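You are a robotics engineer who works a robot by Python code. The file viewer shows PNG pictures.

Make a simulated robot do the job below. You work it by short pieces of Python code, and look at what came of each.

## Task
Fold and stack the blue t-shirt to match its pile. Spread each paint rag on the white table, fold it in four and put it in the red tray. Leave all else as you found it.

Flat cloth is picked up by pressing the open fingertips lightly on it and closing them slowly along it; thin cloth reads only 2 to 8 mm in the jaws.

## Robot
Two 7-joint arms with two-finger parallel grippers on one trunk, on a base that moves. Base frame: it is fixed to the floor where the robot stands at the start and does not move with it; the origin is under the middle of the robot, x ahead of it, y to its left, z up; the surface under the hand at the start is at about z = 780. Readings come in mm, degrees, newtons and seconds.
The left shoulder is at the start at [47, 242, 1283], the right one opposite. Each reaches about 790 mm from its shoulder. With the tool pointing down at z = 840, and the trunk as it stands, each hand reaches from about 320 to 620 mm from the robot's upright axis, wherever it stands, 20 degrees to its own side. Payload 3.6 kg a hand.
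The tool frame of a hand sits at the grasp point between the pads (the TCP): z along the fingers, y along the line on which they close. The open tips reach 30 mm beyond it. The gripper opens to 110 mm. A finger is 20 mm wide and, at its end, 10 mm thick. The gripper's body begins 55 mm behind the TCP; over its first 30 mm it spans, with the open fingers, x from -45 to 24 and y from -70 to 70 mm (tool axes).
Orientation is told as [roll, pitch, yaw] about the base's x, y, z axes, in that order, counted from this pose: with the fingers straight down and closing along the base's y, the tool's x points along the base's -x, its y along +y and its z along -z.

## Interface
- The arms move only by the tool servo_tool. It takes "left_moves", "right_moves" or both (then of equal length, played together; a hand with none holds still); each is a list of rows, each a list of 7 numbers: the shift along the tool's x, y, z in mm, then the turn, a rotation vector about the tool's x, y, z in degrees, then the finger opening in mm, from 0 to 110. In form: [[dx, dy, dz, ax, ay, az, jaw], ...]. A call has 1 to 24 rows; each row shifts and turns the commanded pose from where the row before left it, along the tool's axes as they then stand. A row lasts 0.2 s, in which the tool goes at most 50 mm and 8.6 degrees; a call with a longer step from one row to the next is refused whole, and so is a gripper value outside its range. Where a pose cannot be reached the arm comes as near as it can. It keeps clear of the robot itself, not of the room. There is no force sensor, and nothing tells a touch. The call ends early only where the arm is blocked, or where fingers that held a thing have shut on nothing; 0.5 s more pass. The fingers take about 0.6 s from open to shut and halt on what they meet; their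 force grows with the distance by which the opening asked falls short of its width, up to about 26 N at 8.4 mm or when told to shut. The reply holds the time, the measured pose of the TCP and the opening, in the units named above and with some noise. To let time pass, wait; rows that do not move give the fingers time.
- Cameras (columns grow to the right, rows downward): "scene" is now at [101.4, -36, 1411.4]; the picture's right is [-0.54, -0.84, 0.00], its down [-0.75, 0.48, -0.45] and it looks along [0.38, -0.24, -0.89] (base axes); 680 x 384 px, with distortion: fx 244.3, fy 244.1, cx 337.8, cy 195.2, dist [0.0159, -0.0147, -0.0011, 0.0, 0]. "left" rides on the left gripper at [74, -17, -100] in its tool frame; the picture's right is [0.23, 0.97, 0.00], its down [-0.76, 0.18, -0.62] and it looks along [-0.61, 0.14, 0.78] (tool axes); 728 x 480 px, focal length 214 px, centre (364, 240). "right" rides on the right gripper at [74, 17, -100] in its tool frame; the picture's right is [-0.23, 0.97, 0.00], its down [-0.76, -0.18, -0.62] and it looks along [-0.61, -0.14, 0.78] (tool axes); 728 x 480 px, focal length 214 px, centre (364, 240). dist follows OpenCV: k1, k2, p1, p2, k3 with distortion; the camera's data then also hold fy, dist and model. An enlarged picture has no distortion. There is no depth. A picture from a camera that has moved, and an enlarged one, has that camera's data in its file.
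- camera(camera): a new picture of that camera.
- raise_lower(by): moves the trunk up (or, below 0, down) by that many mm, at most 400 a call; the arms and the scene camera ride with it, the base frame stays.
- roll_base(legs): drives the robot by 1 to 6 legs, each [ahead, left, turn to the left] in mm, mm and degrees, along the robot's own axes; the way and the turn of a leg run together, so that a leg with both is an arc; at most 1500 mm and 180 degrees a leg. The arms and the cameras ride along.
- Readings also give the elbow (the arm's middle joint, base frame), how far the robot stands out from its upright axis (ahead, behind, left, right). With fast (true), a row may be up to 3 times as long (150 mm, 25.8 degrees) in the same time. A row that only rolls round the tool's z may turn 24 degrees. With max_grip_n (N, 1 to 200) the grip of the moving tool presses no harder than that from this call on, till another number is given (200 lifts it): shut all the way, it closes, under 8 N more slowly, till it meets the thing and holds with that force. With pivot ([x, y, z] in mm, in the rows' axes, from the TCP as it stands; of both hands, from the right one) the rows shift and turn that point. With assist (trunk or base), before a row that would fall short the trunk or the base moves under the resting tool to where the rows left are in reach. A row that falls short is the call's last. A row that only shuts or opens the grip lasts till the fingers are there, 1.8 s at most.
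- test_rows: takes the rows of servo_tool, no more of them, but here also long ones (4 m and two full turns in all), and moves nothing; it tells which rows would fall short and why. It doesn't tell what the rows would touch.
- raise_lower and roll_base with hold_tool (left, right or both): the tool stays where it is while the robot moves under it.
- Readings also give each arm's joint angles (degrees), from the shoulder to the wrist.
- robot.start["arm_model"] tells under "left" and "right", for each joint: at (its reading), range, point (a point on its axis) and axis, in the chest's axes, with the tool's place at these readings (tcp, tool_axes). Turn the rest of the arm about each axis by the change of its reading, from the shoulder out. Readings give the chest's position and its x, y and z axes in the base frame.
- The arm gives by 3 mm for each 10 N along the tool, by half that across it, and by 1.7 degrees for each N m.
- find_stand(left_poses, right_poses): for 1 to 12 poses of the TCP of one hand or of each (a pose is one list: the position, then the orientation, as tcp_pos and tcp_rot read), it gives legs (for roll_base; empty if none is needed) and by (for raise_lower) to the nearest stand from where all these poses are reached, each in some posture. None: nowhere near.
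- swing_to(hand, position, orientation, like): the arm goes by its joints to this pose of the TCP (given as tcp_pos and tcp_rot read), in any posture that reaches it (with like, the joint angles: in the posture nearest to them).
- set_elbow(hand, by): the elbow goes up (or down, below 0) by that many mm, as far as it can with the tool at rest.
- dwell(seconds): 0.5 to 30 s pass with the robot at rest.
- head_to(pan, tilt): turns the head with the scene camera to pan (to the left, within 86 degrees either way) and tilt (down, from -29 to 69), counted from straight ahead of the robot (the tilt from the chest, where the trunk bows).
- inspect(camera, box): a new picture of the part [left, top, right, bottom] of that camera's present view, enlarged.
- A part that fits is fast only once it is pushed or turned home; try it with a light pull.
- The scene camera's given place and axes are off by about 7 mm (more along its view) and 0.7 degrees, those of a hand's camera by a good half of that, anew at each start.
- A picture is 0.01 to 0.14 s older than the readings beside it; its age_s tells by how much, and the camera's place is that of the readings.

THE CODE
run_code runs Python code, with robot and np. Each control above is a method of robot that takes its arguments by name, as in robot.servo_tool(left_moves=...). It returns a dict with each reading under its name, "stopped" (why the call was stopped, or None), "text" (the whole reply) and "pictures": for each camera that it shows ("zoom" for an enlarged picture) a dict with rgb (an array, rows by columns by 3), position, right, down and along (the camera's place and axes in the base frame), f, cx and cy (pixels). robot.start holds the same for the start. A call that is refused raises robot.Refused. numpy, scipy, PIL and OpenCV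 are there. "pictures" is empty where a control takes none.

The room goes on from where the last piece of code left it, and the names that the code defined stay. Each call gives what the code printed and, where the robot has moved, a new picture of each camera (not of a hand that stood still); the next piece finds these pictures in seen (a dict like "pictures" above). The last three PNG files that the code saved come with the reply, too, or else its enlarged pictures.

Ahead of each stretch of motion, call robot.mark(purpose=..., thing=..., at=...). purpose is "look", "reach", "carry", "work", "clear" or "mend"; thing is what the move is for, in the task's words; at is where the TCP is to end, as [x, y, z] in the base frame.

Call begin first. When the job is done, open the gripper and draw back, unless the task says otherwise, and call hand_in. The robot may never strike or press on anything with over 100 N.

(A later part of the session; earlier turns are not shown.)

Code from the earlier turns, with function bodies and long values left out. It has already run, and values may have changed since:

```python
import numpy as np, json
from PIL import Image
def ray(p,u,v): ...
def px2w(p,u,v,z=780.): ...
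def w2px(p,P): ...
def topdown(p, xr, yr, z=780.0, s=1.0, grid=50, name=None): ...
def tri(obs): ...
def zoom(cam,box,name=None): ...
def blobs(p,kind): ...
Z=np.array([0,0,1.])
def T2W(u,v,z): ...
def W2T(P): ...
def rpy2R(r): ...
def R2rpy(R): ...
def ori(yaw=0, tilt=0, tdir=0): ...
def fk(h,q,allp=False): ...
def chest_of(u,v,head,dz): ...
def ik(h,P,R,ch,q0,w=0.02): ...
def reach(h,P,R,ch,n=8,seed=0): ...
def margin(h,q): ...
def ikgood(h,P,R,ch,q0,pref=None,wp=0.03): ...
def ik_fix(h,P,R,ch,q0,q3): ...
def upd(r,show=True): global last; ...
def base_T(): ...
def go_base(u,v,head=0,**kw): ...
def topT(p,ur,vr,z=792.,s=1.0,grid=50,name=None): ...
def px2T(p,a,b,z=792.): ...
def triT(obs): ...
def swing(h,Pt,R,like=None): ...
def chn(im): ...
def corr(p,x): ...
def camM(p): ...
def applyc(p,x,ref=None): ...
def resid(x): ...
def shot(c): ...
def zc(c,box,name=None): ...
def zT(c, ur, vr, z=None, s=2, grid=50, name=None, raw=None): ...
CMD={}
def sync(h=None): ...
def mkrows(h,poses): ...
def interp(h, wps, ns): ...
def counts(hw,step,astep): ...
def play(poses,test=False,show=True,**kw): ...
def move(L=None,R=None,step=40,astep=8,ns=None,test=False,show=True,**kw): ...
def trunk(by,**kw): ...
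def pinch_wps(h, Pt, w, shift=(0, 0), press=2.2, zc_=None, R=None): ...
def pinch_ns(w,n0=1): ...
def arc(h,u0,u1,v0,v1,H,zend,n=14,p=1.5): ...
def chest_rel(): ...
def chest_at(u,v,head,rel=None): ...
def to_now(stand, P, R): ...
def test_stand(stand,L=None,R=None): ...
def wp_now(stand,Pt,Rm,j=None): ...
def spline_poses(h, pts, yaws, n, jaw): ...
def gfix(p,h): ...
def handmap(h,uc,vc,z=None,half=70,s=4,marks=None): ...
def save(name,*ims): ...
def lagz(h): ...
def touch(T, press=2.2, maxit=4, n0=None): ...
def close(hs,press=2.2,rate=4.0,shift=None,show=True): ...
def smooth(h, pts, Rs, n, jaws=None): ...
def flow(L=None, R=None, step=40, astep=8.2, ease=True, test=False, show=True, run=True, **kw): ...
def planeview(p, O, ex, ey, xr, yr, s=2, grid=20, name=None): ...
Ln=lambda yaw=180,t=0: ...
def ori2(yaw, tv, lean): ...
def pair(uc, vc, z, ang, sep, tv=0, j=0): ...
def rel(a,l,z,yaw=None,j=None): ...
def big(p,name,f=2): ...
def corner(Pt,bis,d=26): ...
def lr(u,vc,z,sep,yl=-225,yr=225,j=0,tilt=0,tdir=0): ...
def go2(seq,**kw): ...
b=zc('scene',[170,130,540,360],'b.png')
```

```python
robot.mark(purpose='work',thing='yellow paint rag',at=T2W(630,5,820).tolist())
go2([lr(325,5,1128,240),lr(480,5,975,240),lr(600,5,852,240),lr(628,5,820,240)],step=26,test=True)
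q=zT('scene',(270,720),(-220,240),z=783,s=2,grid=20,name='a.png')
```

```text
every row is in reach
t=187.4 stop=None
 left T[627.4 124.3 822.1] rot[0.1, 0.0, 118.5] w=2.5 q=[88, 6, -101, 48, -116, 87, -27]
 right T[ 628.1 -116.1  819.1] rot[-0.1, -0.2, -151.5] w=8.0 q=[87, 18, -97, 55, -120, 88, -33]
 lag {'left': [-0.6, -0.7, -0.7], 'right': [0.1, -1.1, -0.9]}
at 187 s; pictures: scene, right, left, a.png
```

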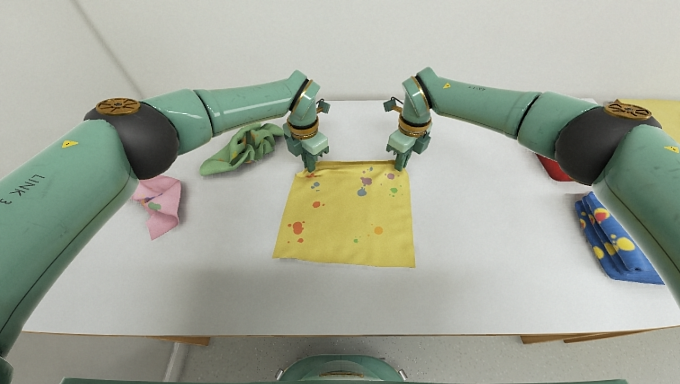

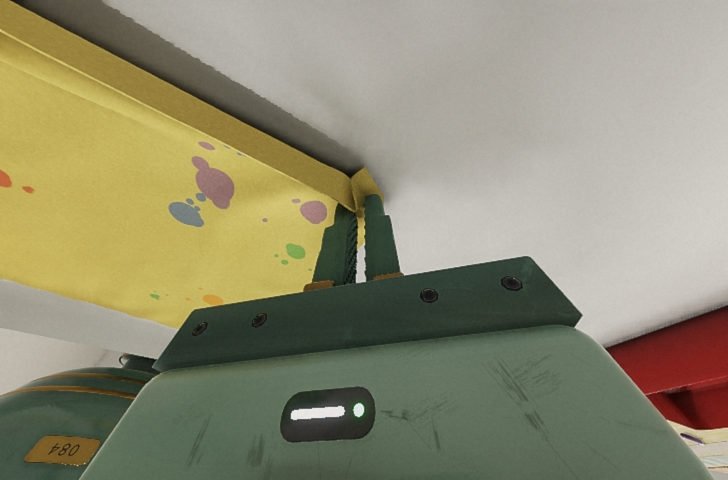

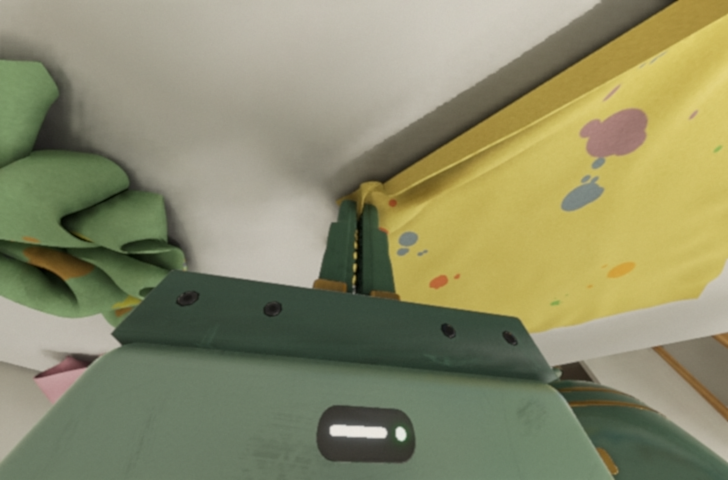

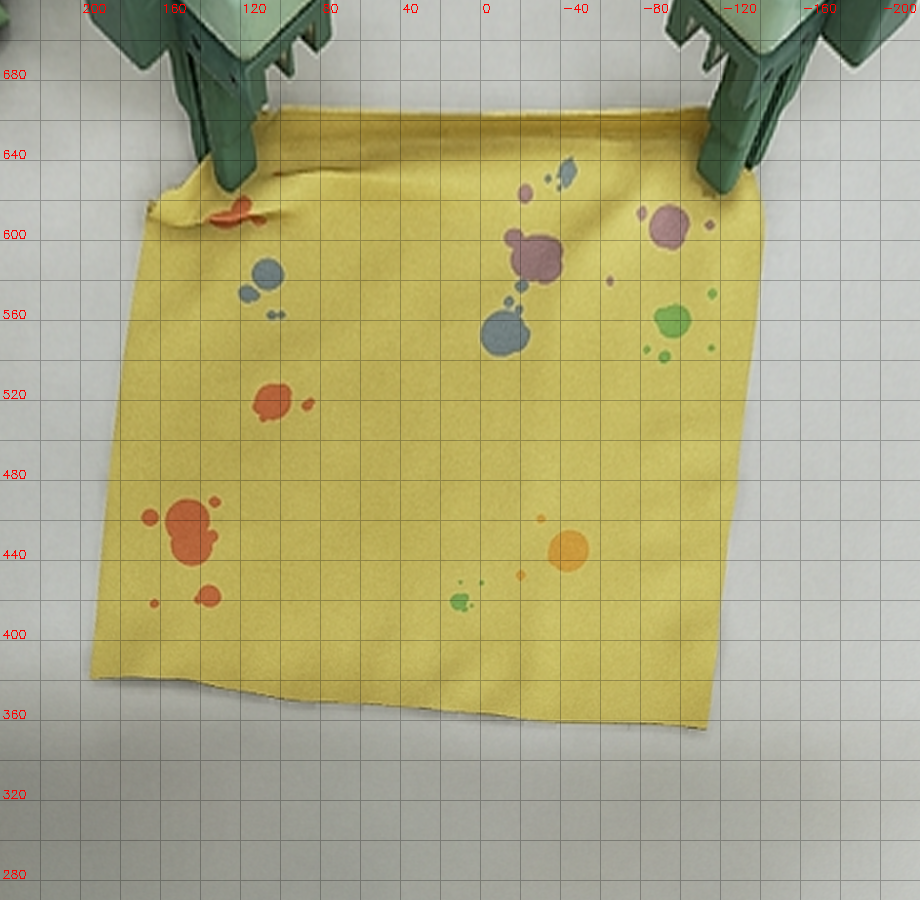

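```python
robot.mark(purpose='clear',thing='yellow paint rag',at=T2W(650,5,875).tolist())
seq=[lr(630,5,815,243,j=12),lr(646,5,815,275,j=52),lr(652,5,835,285,j=56),lr(640,5,880,290,j=56)]
move(L=[w[0] for w in seq],R=[w[1] for w in seq],ns=[2,4,1,2],test=True)
move(L=[w[0] for w in seq],R=[w[1] for w in seq],ns=[2,4,1,2])
q=zT('scene',(300,740),(-220,240),z=783,s=2,grid=20,name='a.png')
```

```text
every row is in reach
t=189.7 stop=None
 left T[640.  149.7 882.4] rot[0.0, 0.1, 118.6] w=56.2 q=[95, 11, -101, 53, -114, 93, -30]
 right T[ 640.5 -141.3  880.1] rot[0.1, -0.1, -151.6] w=56.2 q=[94, 21, -98, 58, -118, 94, -37]
 lag {'left': [0.0, -0.3, -0.4], 'right': [0.5, -1.3, 0.1]}
at 190 s; pictures: scene, right, left, a.png
```

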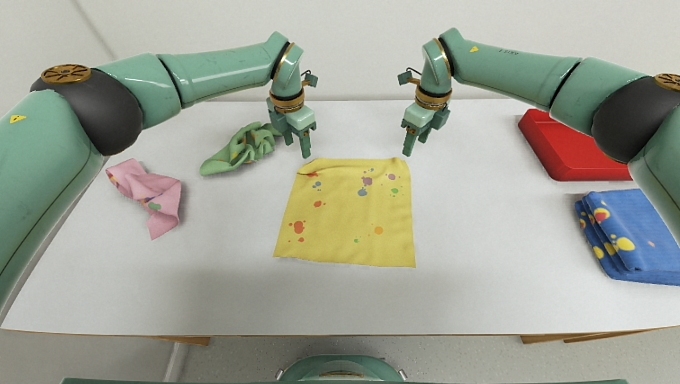

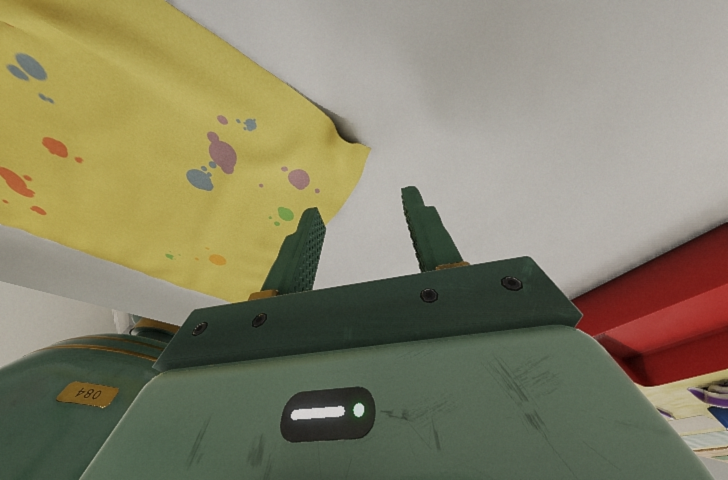

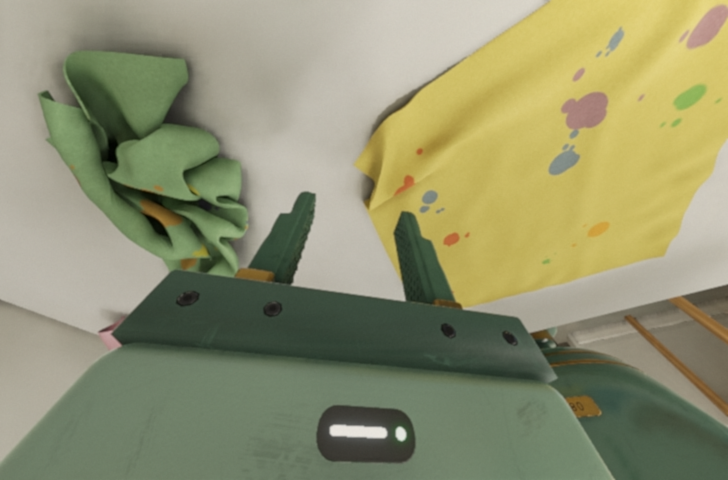

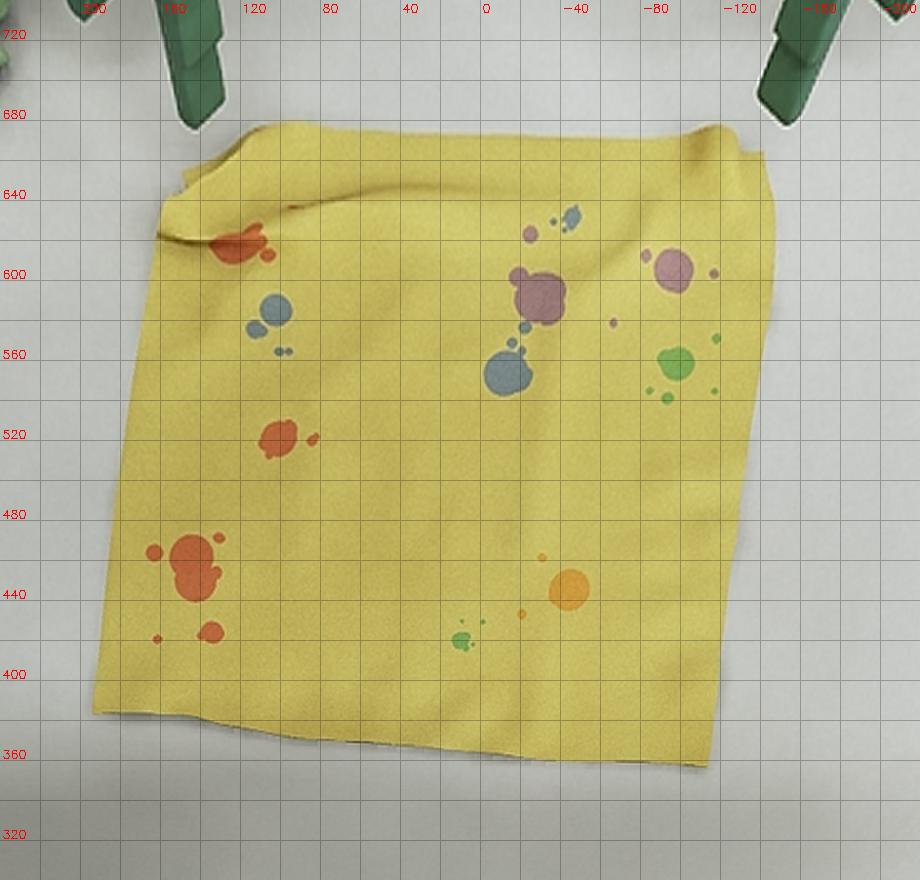

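```python
a=zc('left',[325,90,475,250],'a.png'); b=zc('scene',[285,145,345,190],'b.png')
save('c.png',handmap('left',640,125,z=784,half=70,s=4),handmap('right',640,-115,z=781,half=70,s=4))
```

```text
at 190 s; pictures: a.png, b.png, c.png
```

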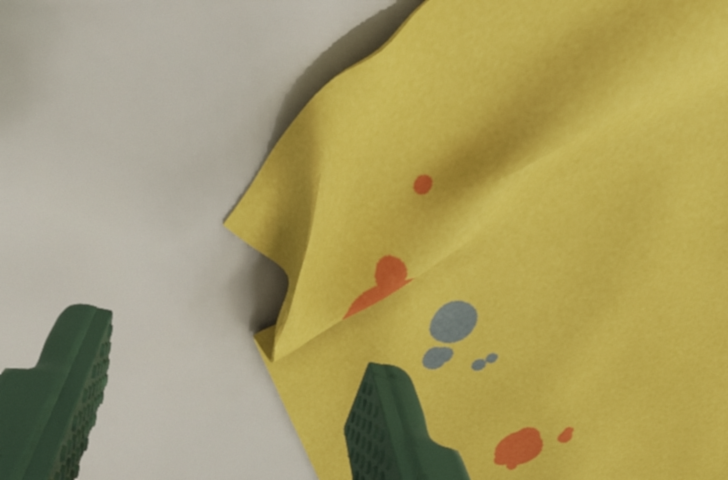

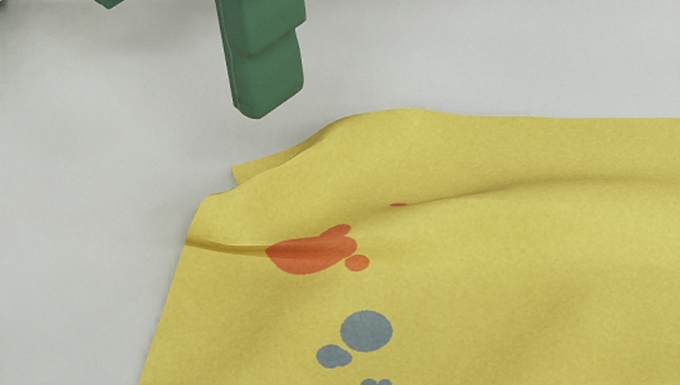

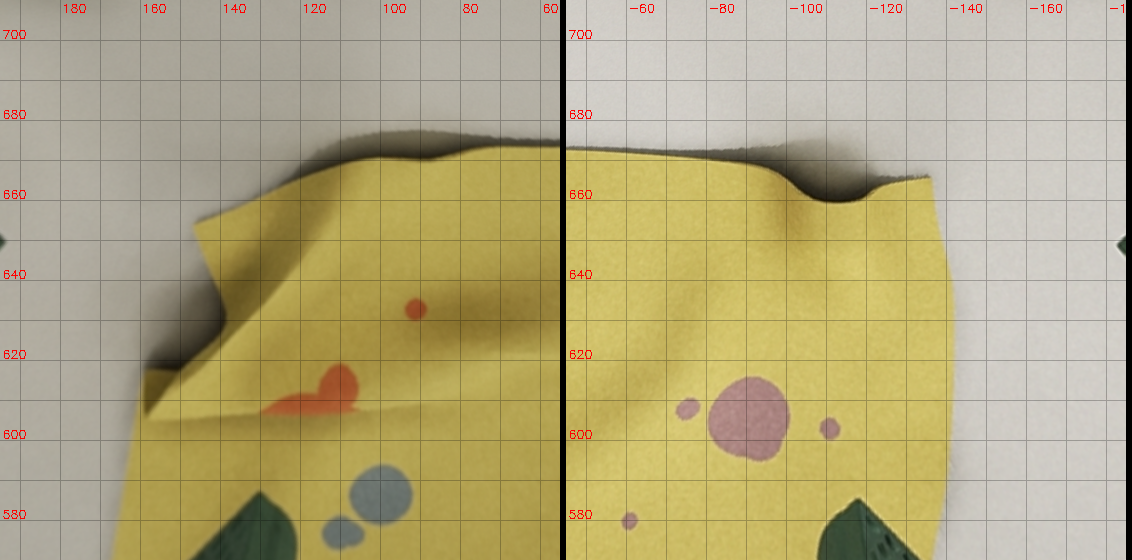

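```python
robot.mark(purpose='work',thing='yellow paint rag',at=T2W(645,137,812).tolist())
Rs=ori(-266)
flow(L=[((622,136,850),Rs,50)],show=False)
touch({'left':(620,135,813.8,Rs,50)},press=3.0)
z=CMD['left'][0][2]
move(L=[((644,137,z),None,98),((645,137,z+1),None,100),((640,135,850),None,100)],ns=[8,1,2])
q=zT('scene',(300,740),(-220,240),z=783,s=2,grid=20,name='a.png')
```

```text
z {'left': 813.8} lag {'left': np.float64(3.4)}
t=195.5 stop=None
 left T[640.2 133.8 849.4] rot[0.0, 0.1, 77.5] w=98.4 q=[93, 7, -105, 47, -110, 88, -71]
 right T[ 640.5 -141.1  879.7] rot[0.0, -0.2, -151.6] w=56.2 q=[94, 21, -98, 58, -118, 94, -38]
 lag {'left': [0.2, -1.2, -0.6]}
at 195 s; pictures: scene, left, a.png
```

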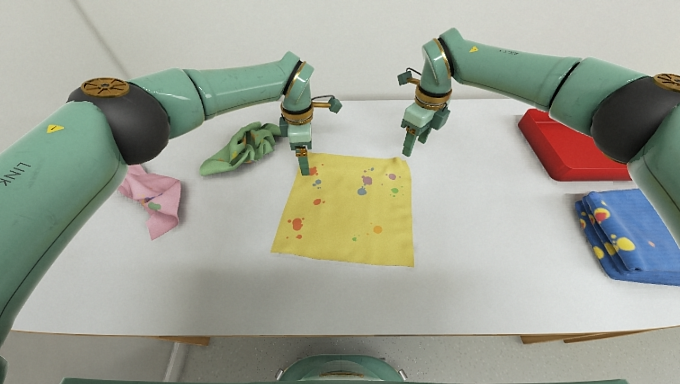

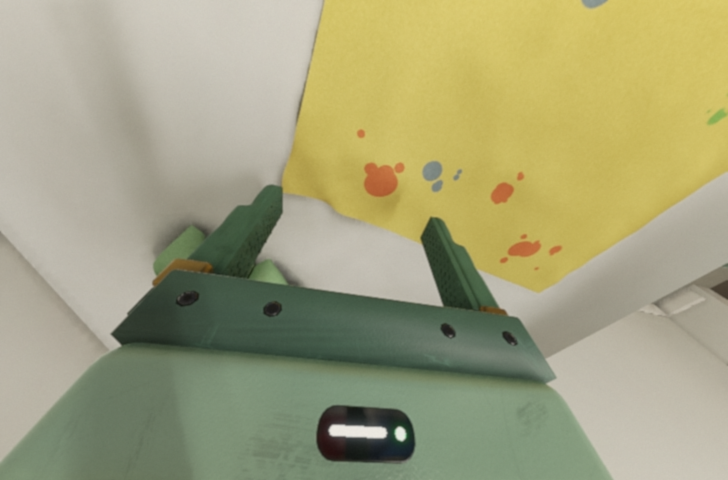

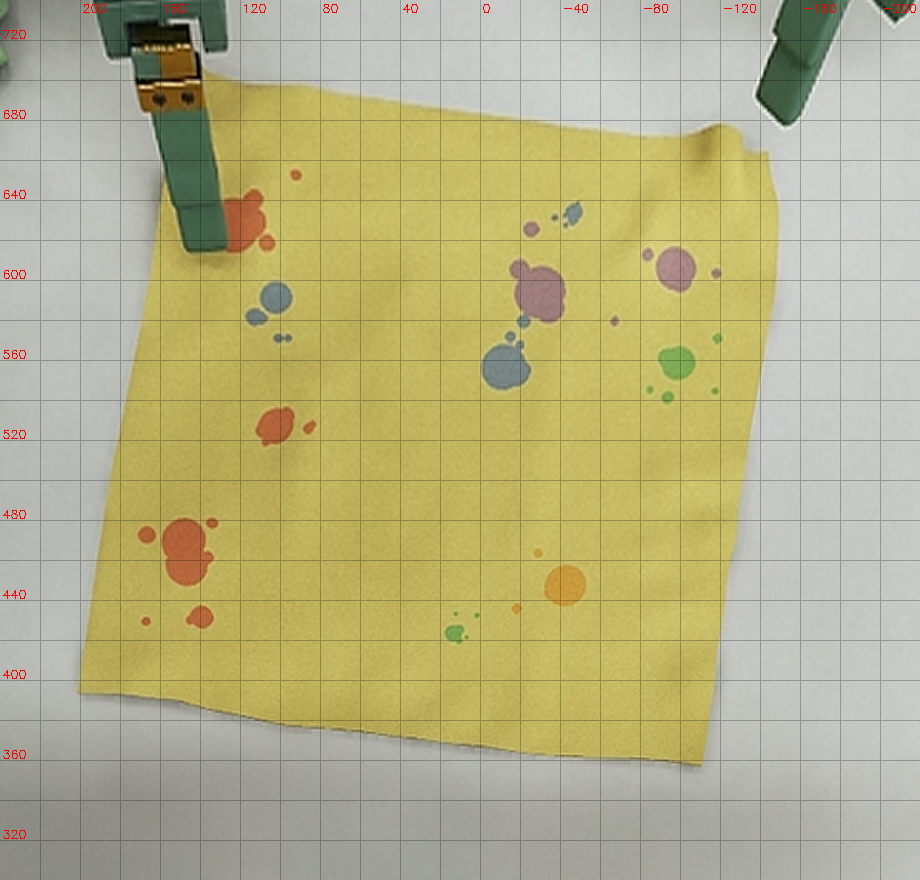

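```python
def nf(uc,vc,z,ang,sep,far='right',tv=0,j=0):
    # near/far pair, both closing across the line; z = TCP height in the right hand's terms; returns [left,right]
    d=np.array([np.cos(np.radians(ang)),np.sin(np.radians(ang)),0]); out=[]
    for h,dz in (('left',2.8),('right',0)):
        sg=1 if h==far else -1
        out.append((tuple(np.array([uc,vc,z+dz])+sg*d*sep/2),ori(180+ang,abs(tv),ang+(90 if tv>=0 else -90)),j))
    return out
st=(18,35,12)
seq=[nf(530,22,870,-8.3,285),nf(530,22,810,-8.3,285),nf(500,10,900,-4,285),nf(470,0,955,0,285),nf(470,135,822,0,285),nf(470,165,840,0,285)]
test_stand(st,L=[((520,140,900),ori(-230))]+[(w[0][0],w[0][1]) for w in seq],R=[((650,-100,880),ori(200))]+[(w[1][0],w[1][1]) for w in seq])
```

```text
every row is in reach
at 195 s; pictures: scene
```

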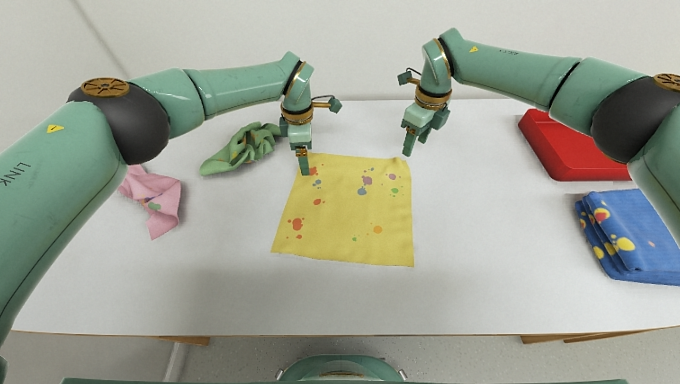

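```python
w=nf(530,22,856,-8.3,285,j=56)
robot.mark(purpose='reach',thing='yellow paint rag',at=T2W(*w[1][0]).tolist())
wl=wp_now(st,*w[0]); wr=wp_now(st,*w[1])
flow(L=[((560,100,875),ori(-245),80),wl],R=[((643,-135,878),ori(205),56),wr],step=45,show=False)
go_base(*st); sync()
q=zT('scene',(300,740),(-220,240),z=783,s=2,grid=20,name='b.png')
i1=topT(gfix(shot('left'),'left'),(320,560),(-150,240),784,2,20); i2=topT(gfix(shot('right'),'right'),(560,760),(-190,200),781,2,20)
Image.fromarray(np.vstack([i2,i1])).save('a.png')
```

```text
t=199.2 stop=None
 left T[388.4  40.1 858.4] rot[-0.1, 0.0, 155.3] w=57.2 q=[86, 1, -98, 99, -136, 102, 48]
 right T[ 6.712e+02 -6.000e-01  8.564e+02] rot[-0.2, -0.2, 155.2] w=56.2 q=[88, 16, -89, 50, -126, 96, 25]
base [16.8 32.8 11.9] [720.0, 290.0, 300.0, 370.0]
at 199 s; pictures: scene, right, left, b.png, a.png
```

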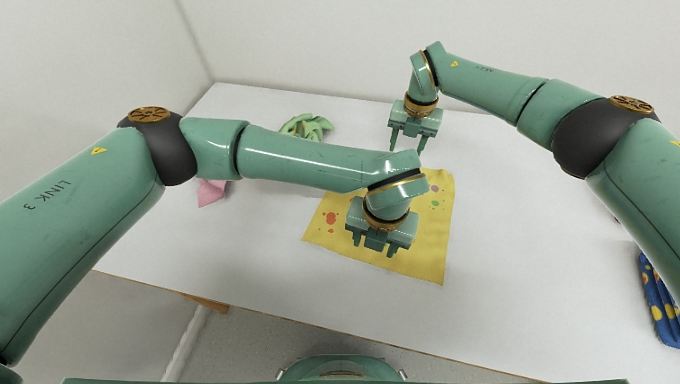

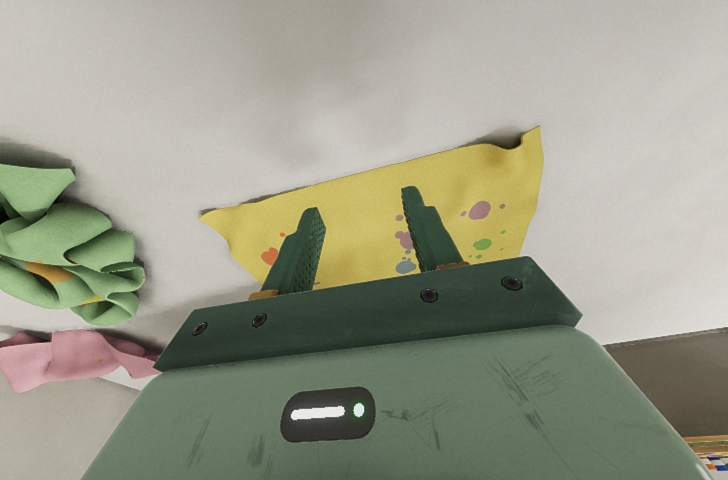

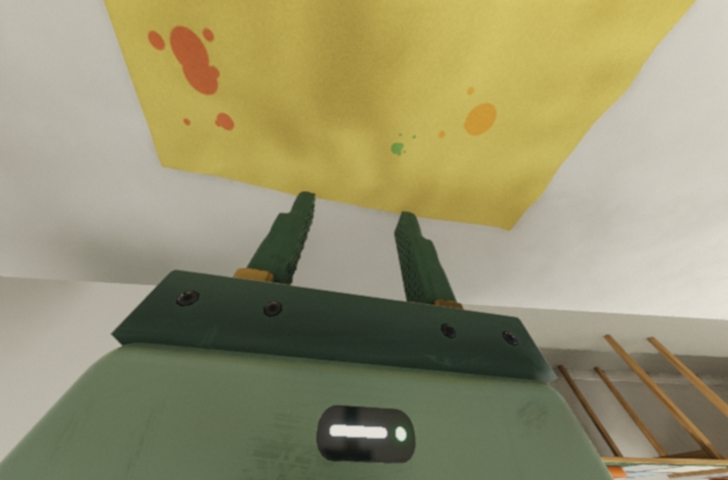

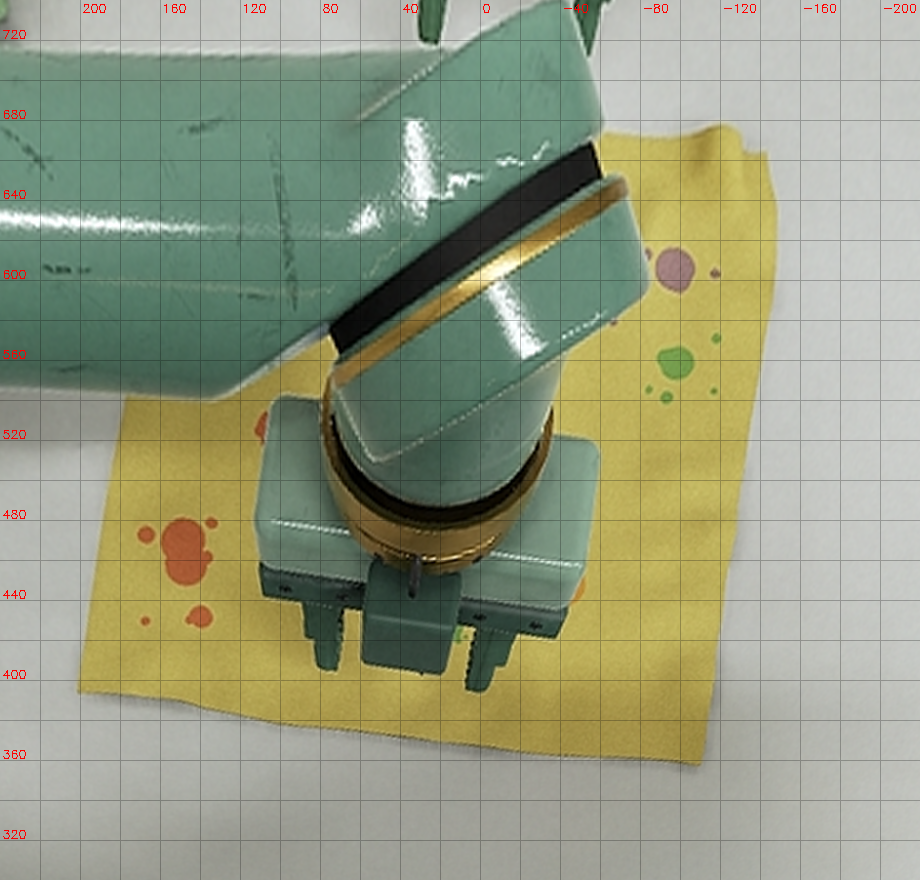

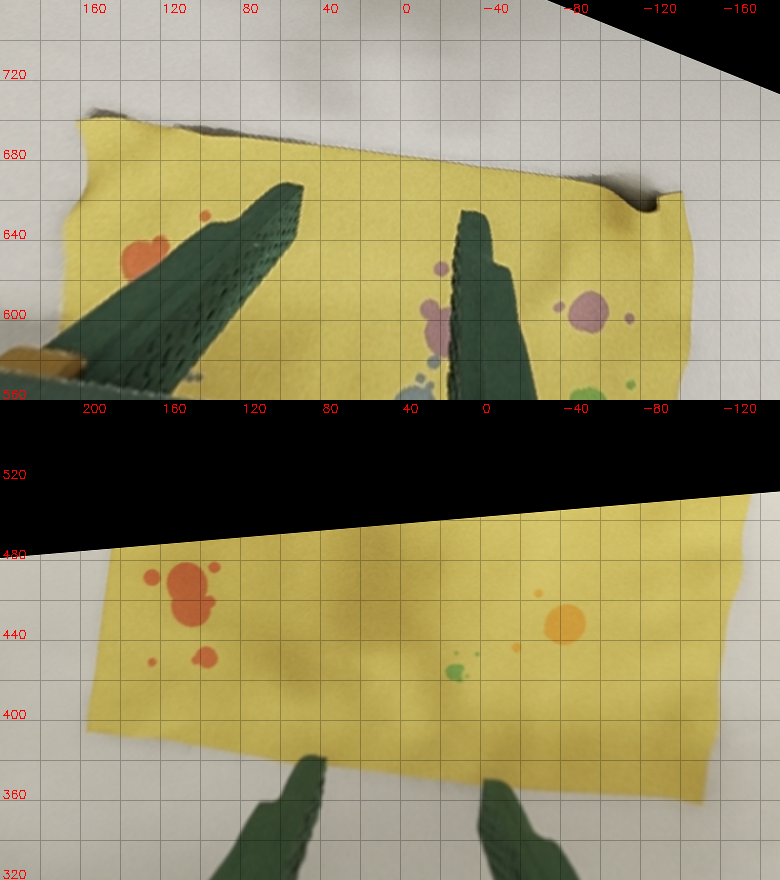

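```python
touch({'left':(387.5,41,813.7,ori(173),56),'right':(669,8,810.8,ori(173,0.3,-97),56)},press=3.2)
close(['left','right'],press=3.2,rate=5)
i1=topT(gfix(shot('left'),'left'),(320,500),(-150,240),784,2,20); i2=topT(gfix(shot('right'),'right'),(600,740),(-190,200),781,2,20)
Image.fromarray(np.vstack([i2,i1])).save('a.png')
```

```text
z {'left': 813.8, 'right': 811.2} lag {'left': np.float64(3.7), 'right': np.float64(4.0)}
t=205.6 stop=None
 left T[387.8  40.6 813.9] rot[0.2, -0.1, 156.4] w=11.2 q=[81, 1, -101, 95, -139, 97, 49]
 right T[668.9   8.1 811.3] rot[0.0, 0.3, 156.7] w=10.1 q=[83, 12, -89, 43, -126, 91, 24]
 lag {'left': [0.3, -0.4, 2.4], 'right': [-0.1, 0.1, 2.4]}
at 206 s; pictures: scene, right, left, a.png
```

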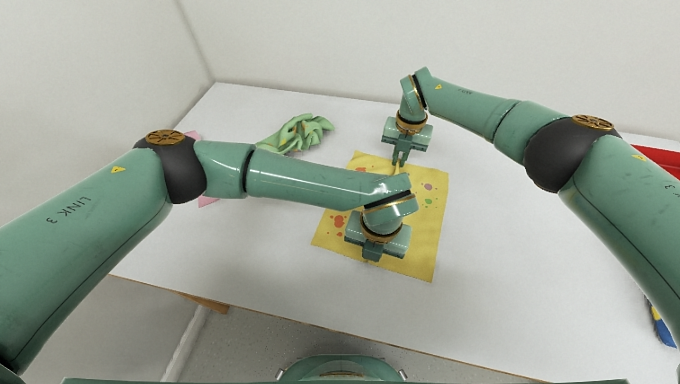

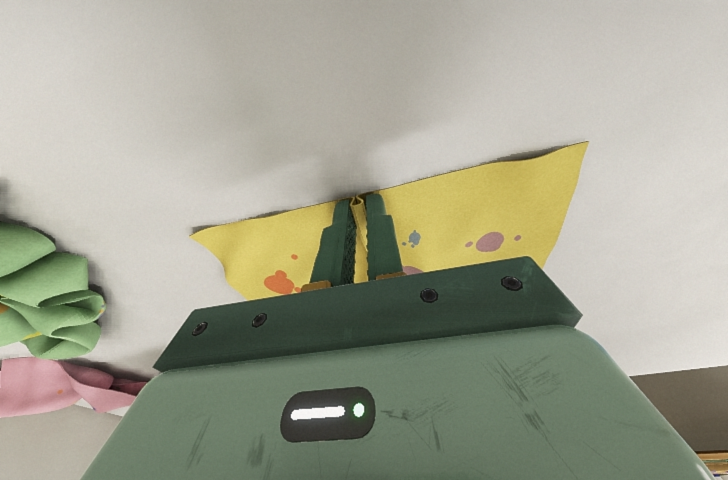

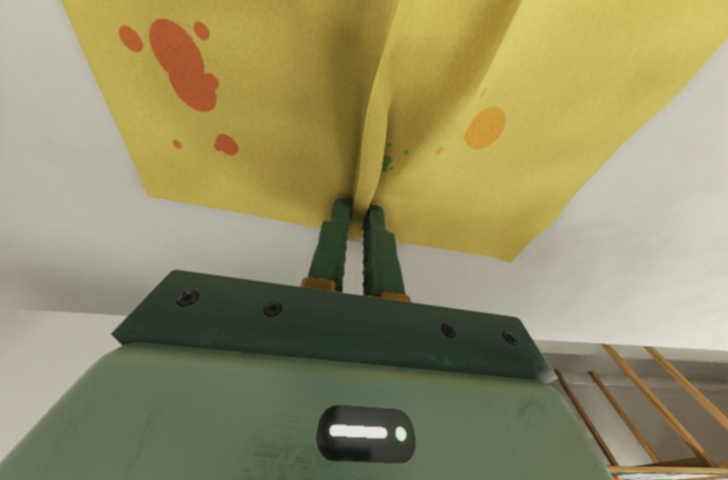

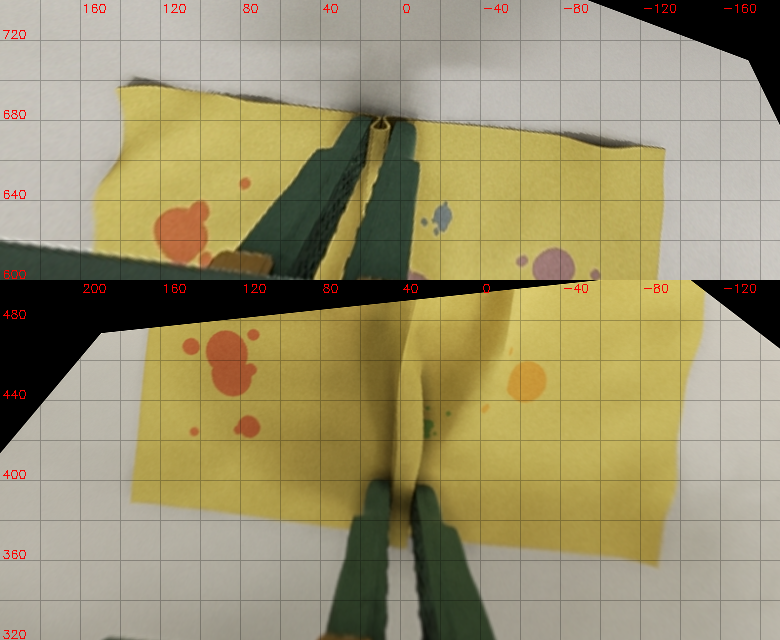

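```python
a=zc('right',[310,165,410,245],'a.png'); b=zc('left',[310,170,410,260],'b.png')
play({h:[(CMD[h][0]+Z*1.5,CMD[h][1],0),(CMD[h][0]+Z*2.6,CMD[h][1],0)] for h in ['left','right']})
a=zc('right',[310,165,410,245],'c.png')
```

```text
t=206.3 stop=None
 left T[387.9  40.8 813.8] rot[0.2, -0.1, 156.5] w=11.0 q=[81, 1, -101, 95, -139, 97, 50]
 right T[668.8   8.3 811.3] rot[0.1, 0.2, 156.7] w=10.1 q=[83, 12, -90, 43, -126, 91, 24]
 lag {'left': [0.4, -0.2, -0.3], 'right': [-0.2, 0.3, -0.2]}
at 206 s; pictures: scene, a.png, b.png, c.png
```

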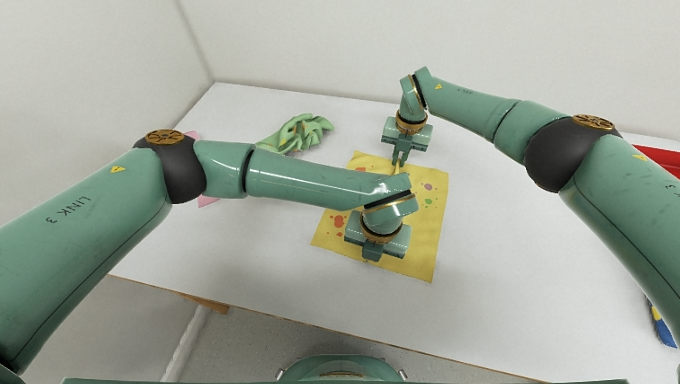

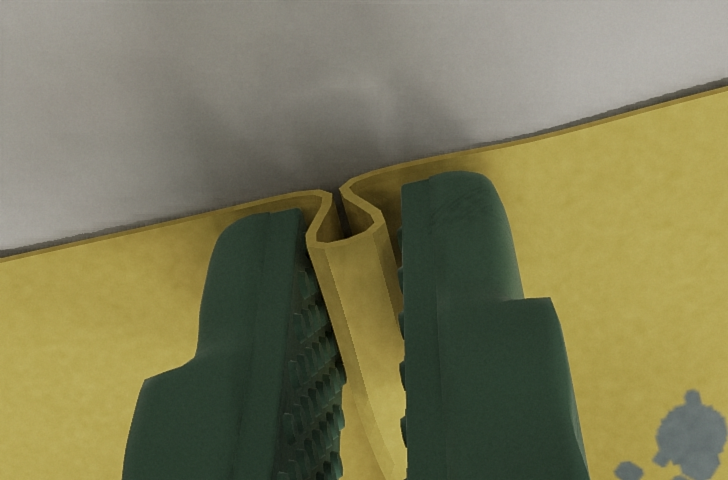

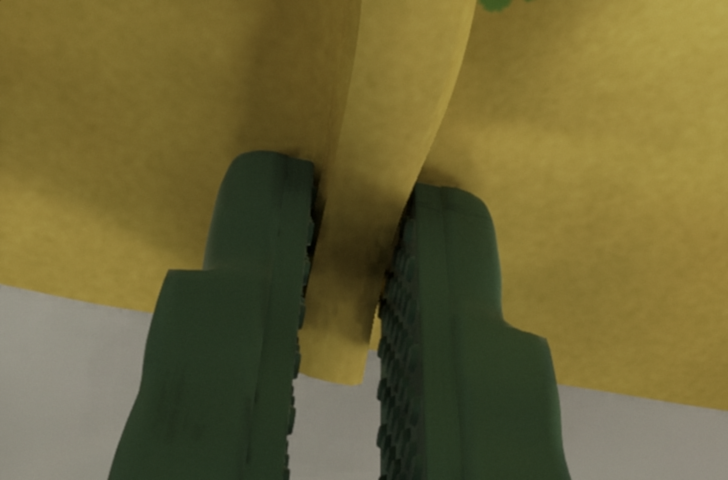

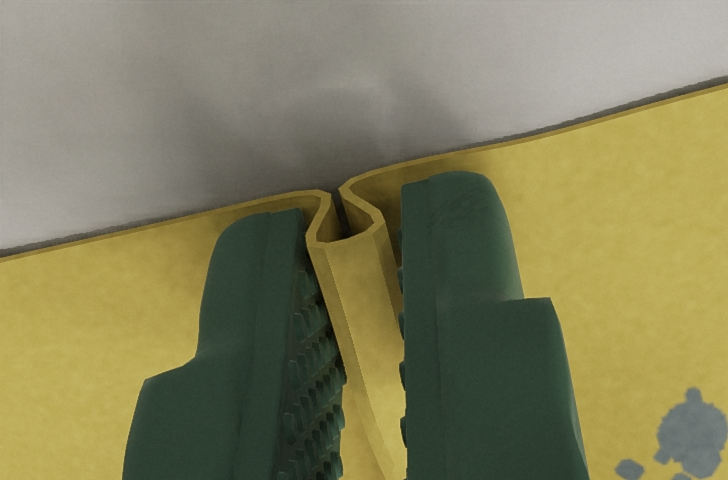

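```python
robot.mark(purpose='work',thing='yellow paint rag',at=T2W(470,135,822).tolist())
sep=np.hypot(669-387.5,33)
go2([nf(526,24,835,-6.7,sep),nf(505,14,900,-4,sep),nf(475,2,962,0,sep)],step=24,test=True)
a=zc('left',[260,40,480,290],'a.png'); b=zc('right',[270,80,450,260],'b.png')
```

```text
every row is in reach
t=209.3 stop=None
 left T[334.3   2.6 964.5] rot[0.2, -0.2, 163.5] w=10.8 q=[96, -5, -88, 108, -131, 114, 63]
 right T[617.2   2.1 961.9] rot[0.2, 0.2, 163.5] w=9.9 q=[99, 26, -91, 77, -125, 108, 28]
 lag {'left': [1.1, 0.6, -0.3], 'right': [0.5, 0.1, -0.1]}
at 210 s; pictures: scene, right, left, a.png, b.png
```

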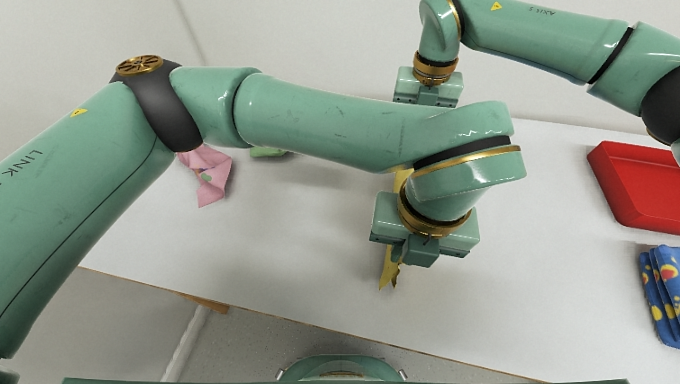

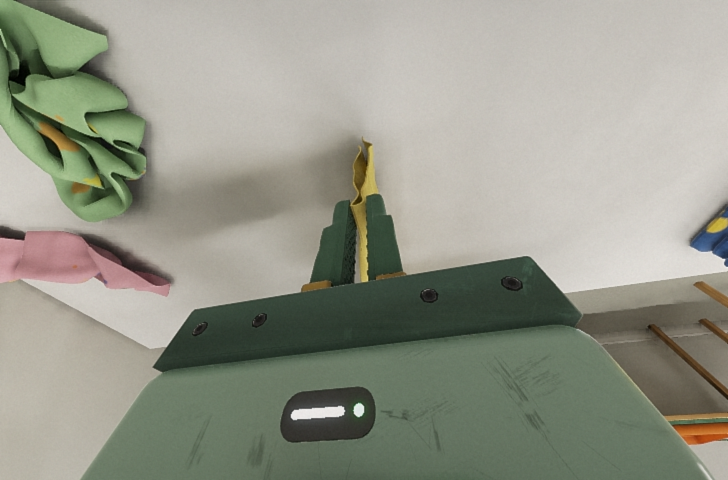

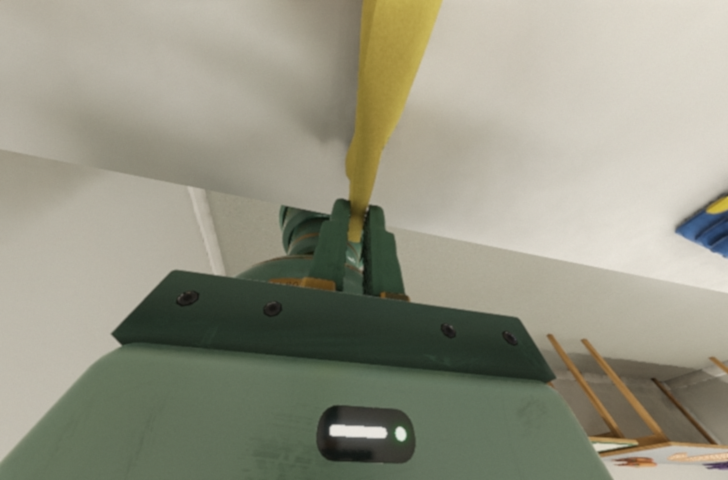

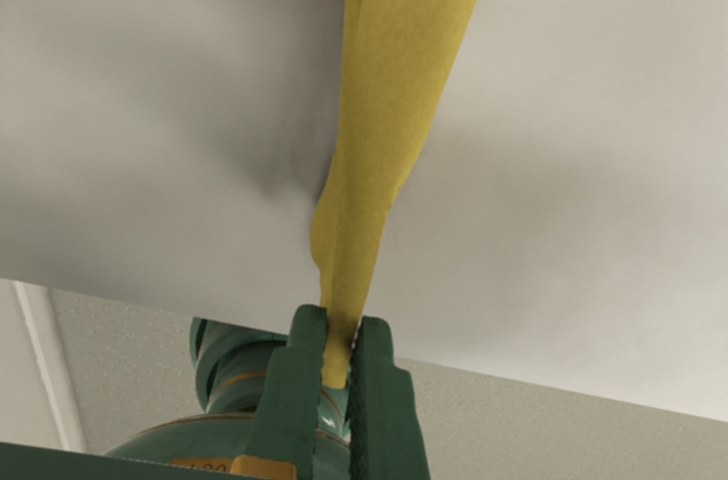

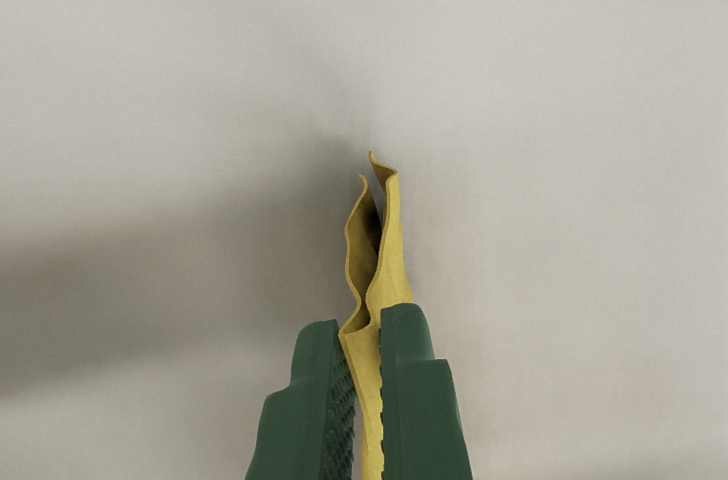

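```python
go2([nf(472,22,946,0,sep),nf(468,130,842,0,sep),nf(466,152,820,0,sep)],step=20,test=True)
robot.mark(purpose='clear',thing='yellow paint rag',at=T2W(466,180,870).tolist())
seq=[nf(464,160,821,0,sep,j=32),nf(462,180,827,0,sep,j=44),nf(462,184,868,0,sep,j=56)]
move(L=[w[0] for w in seq],R=[w[1] for w in seq],ns=[3,2,2],test=True)
```

```text
every row is in reach
t=213.4 stop=None
 left T[325.2 151.9 822. ] rot[0.2, 0.0, 163.6] w=10.8 q=[82, 23, -103, 122, -145, 99, 61]
 right T[607.5 152.  819.4] rot[0.1, 0.2, 163.7] w=9.9 q=[84, -8, -92, 34, -127, 92, 27]
 lag {'left': [1.0, -0.1, -0.8], 'right': [-0.2, 0.0, -0.6]}
every row is in reach
at 213 s; pictures: scene, right, left
```

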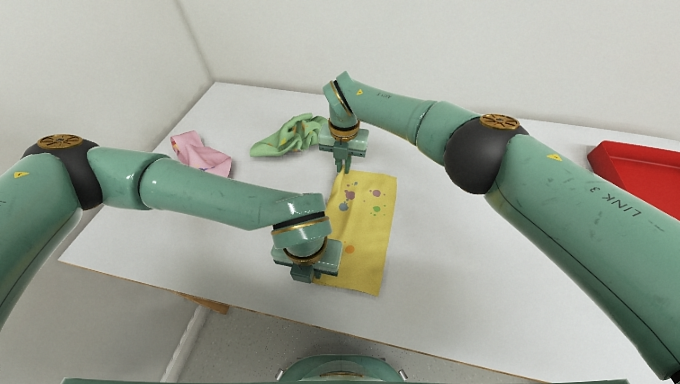

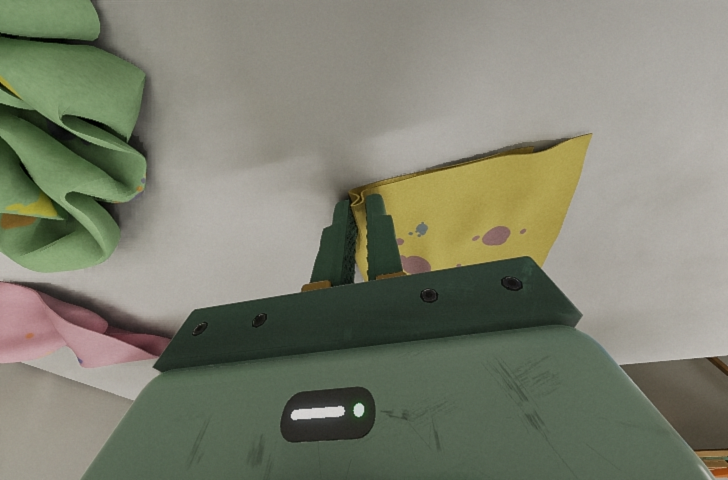

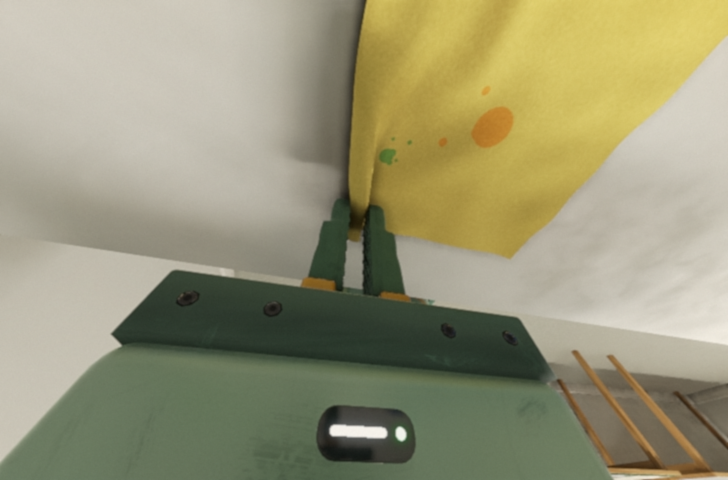

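```python
move(L=[w[0] for w in seq],R=[w[1] for w in seq],ns=[3,2,2],show=False)
robot.mark(purpose='reach',thing='yellow paint rag',at=T2W(466,160,815).tolist())
flow(L=[((370,195,880),ori(215),56),((440,178,875),ori(252),56),((466,163,856),ori(270),56)],R=[((575,85,880),ori(145),56),((505,30,875),ori(108),56),((466,27,853),ori(90),56)],step=42,test=True)
q=zT('scene',(280,660),(-40,230),z=784,s=2,grid=20); i0=topT(q,(280,660),(-40,230),784,2,20)
i1=topT(gfix(shot('left'),'left'),(280,660),(80,230),786,2,20); i2=topT(gfix(shot('right'),'right'),(280,660),(-40,110),782,2,20)
save('a.png',i1,i2,i0)
```

```text
every row is in reach
t=218.3 stop=None
 left T[466.8 163.5 854.6] rot[-0.2, 0.1, -106.5] w=56.2 q=[79, 18, -85, 94, -145, 109, 119]
 right T[465.3  26.4 853.2] rot[-0.1, 0.1, 73.4] w=55.9 q=[75, 30, -82, 108, -148, 112, 142]
 lag {'left': [0.8, 0.5, -1.4], 'right': [-0.7, -0.6, 0.2]}
at 218 s; pictures: scene, right, left, a.png
```

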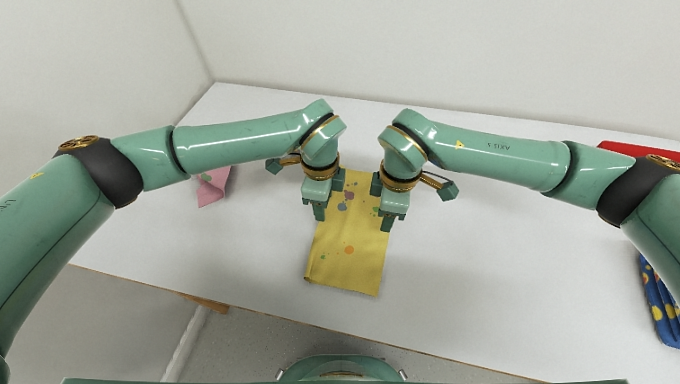

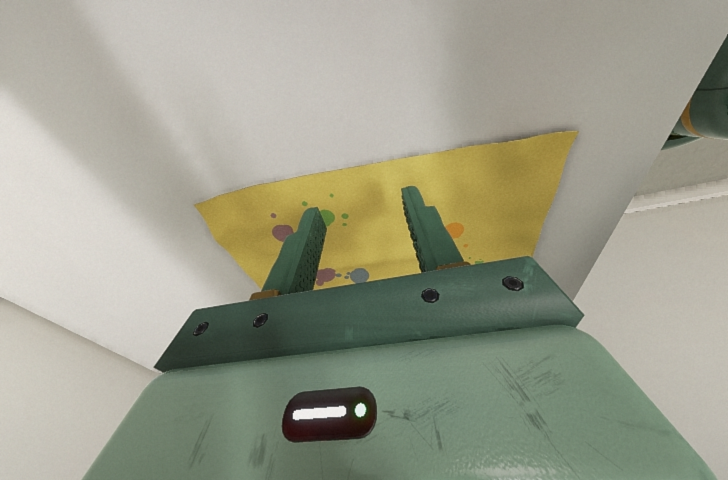

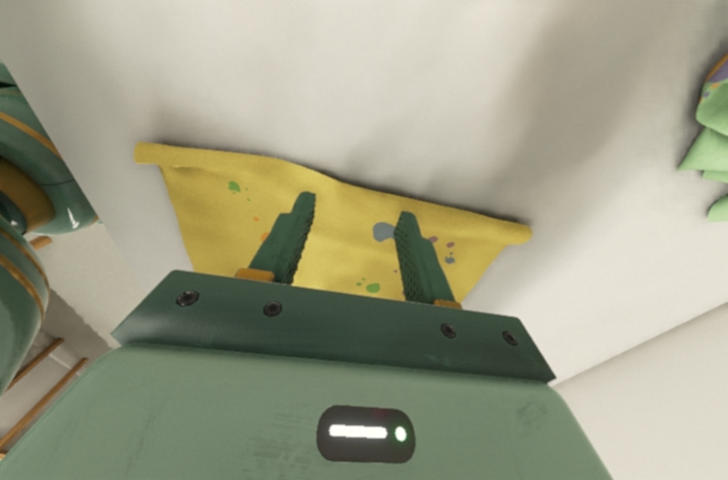

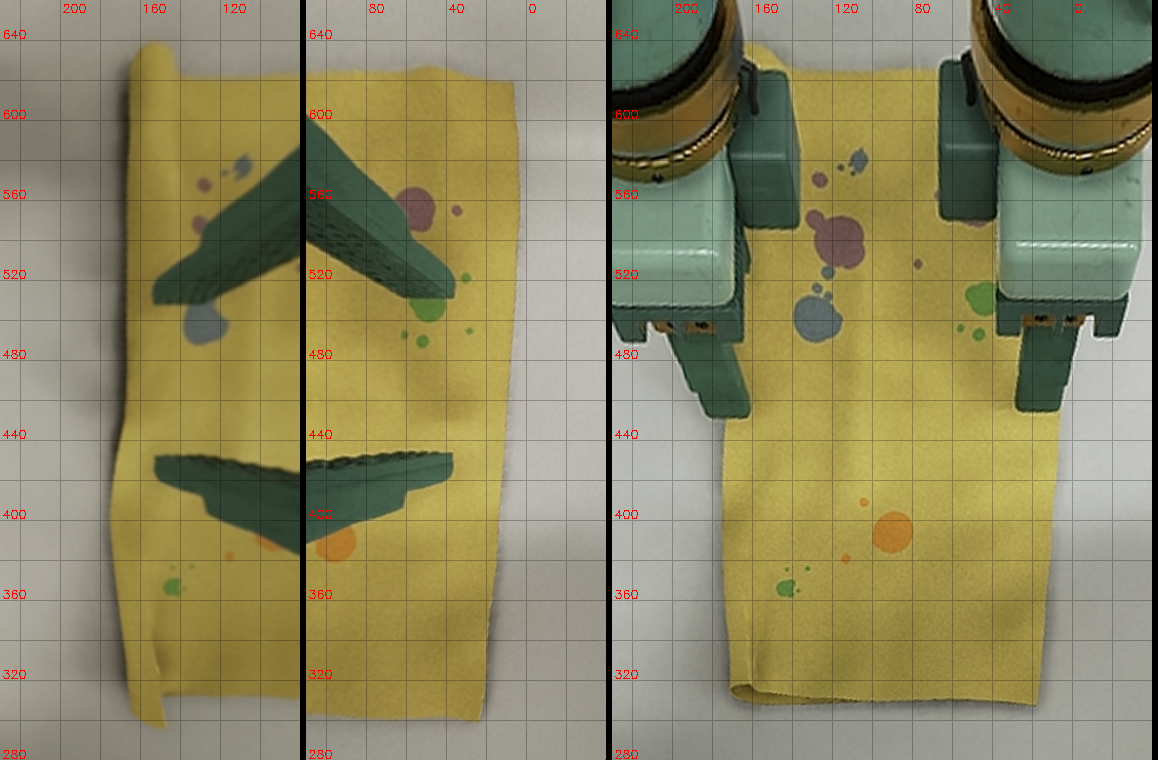

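```python
touch({'left':(466.5,153,815.2,ori(-92),56),'right':(464,34,812.2,ori(88),56)},press=2.8)
close(['left','right'],press=2.6,rate=4.5)
a=zc('right',[290,140,440,250],'a.png'); b=zc('left',[290,140,440,250],'b.png')
i1=topT(gfix(shot('left'),'left'),(280,660),(80,230),786,2,20); i2=topT(gfix(shot('right'),'right'),(280,660),(-40,110),783,2,20)
save('c.png',i1,i2)
```

```text
z {'left': 814.3, 'right': 811.7} lag {'left': np.float64(2.3), 'right': np.float64(2.7)}
t=228.9 stop=None
 left T[467.2 151.9 814.5] rot[0.2, 0.1, -108.6] w=4.6 q=[77, 15, -89, 90, -144, 102, 120]
 right T[464.   33.9 811.6] rot[0.1, -0.3, 71.7] w=7.4 q=[70, 28, -83, 103, -151, 107, 144]
 lag {'left': [0.7, -1.1, 1.9], 'right': [-0.0, -0.1, 1.6]}
at 229 s; pictures: scene, right, left, a.png, b.png, c.png
```

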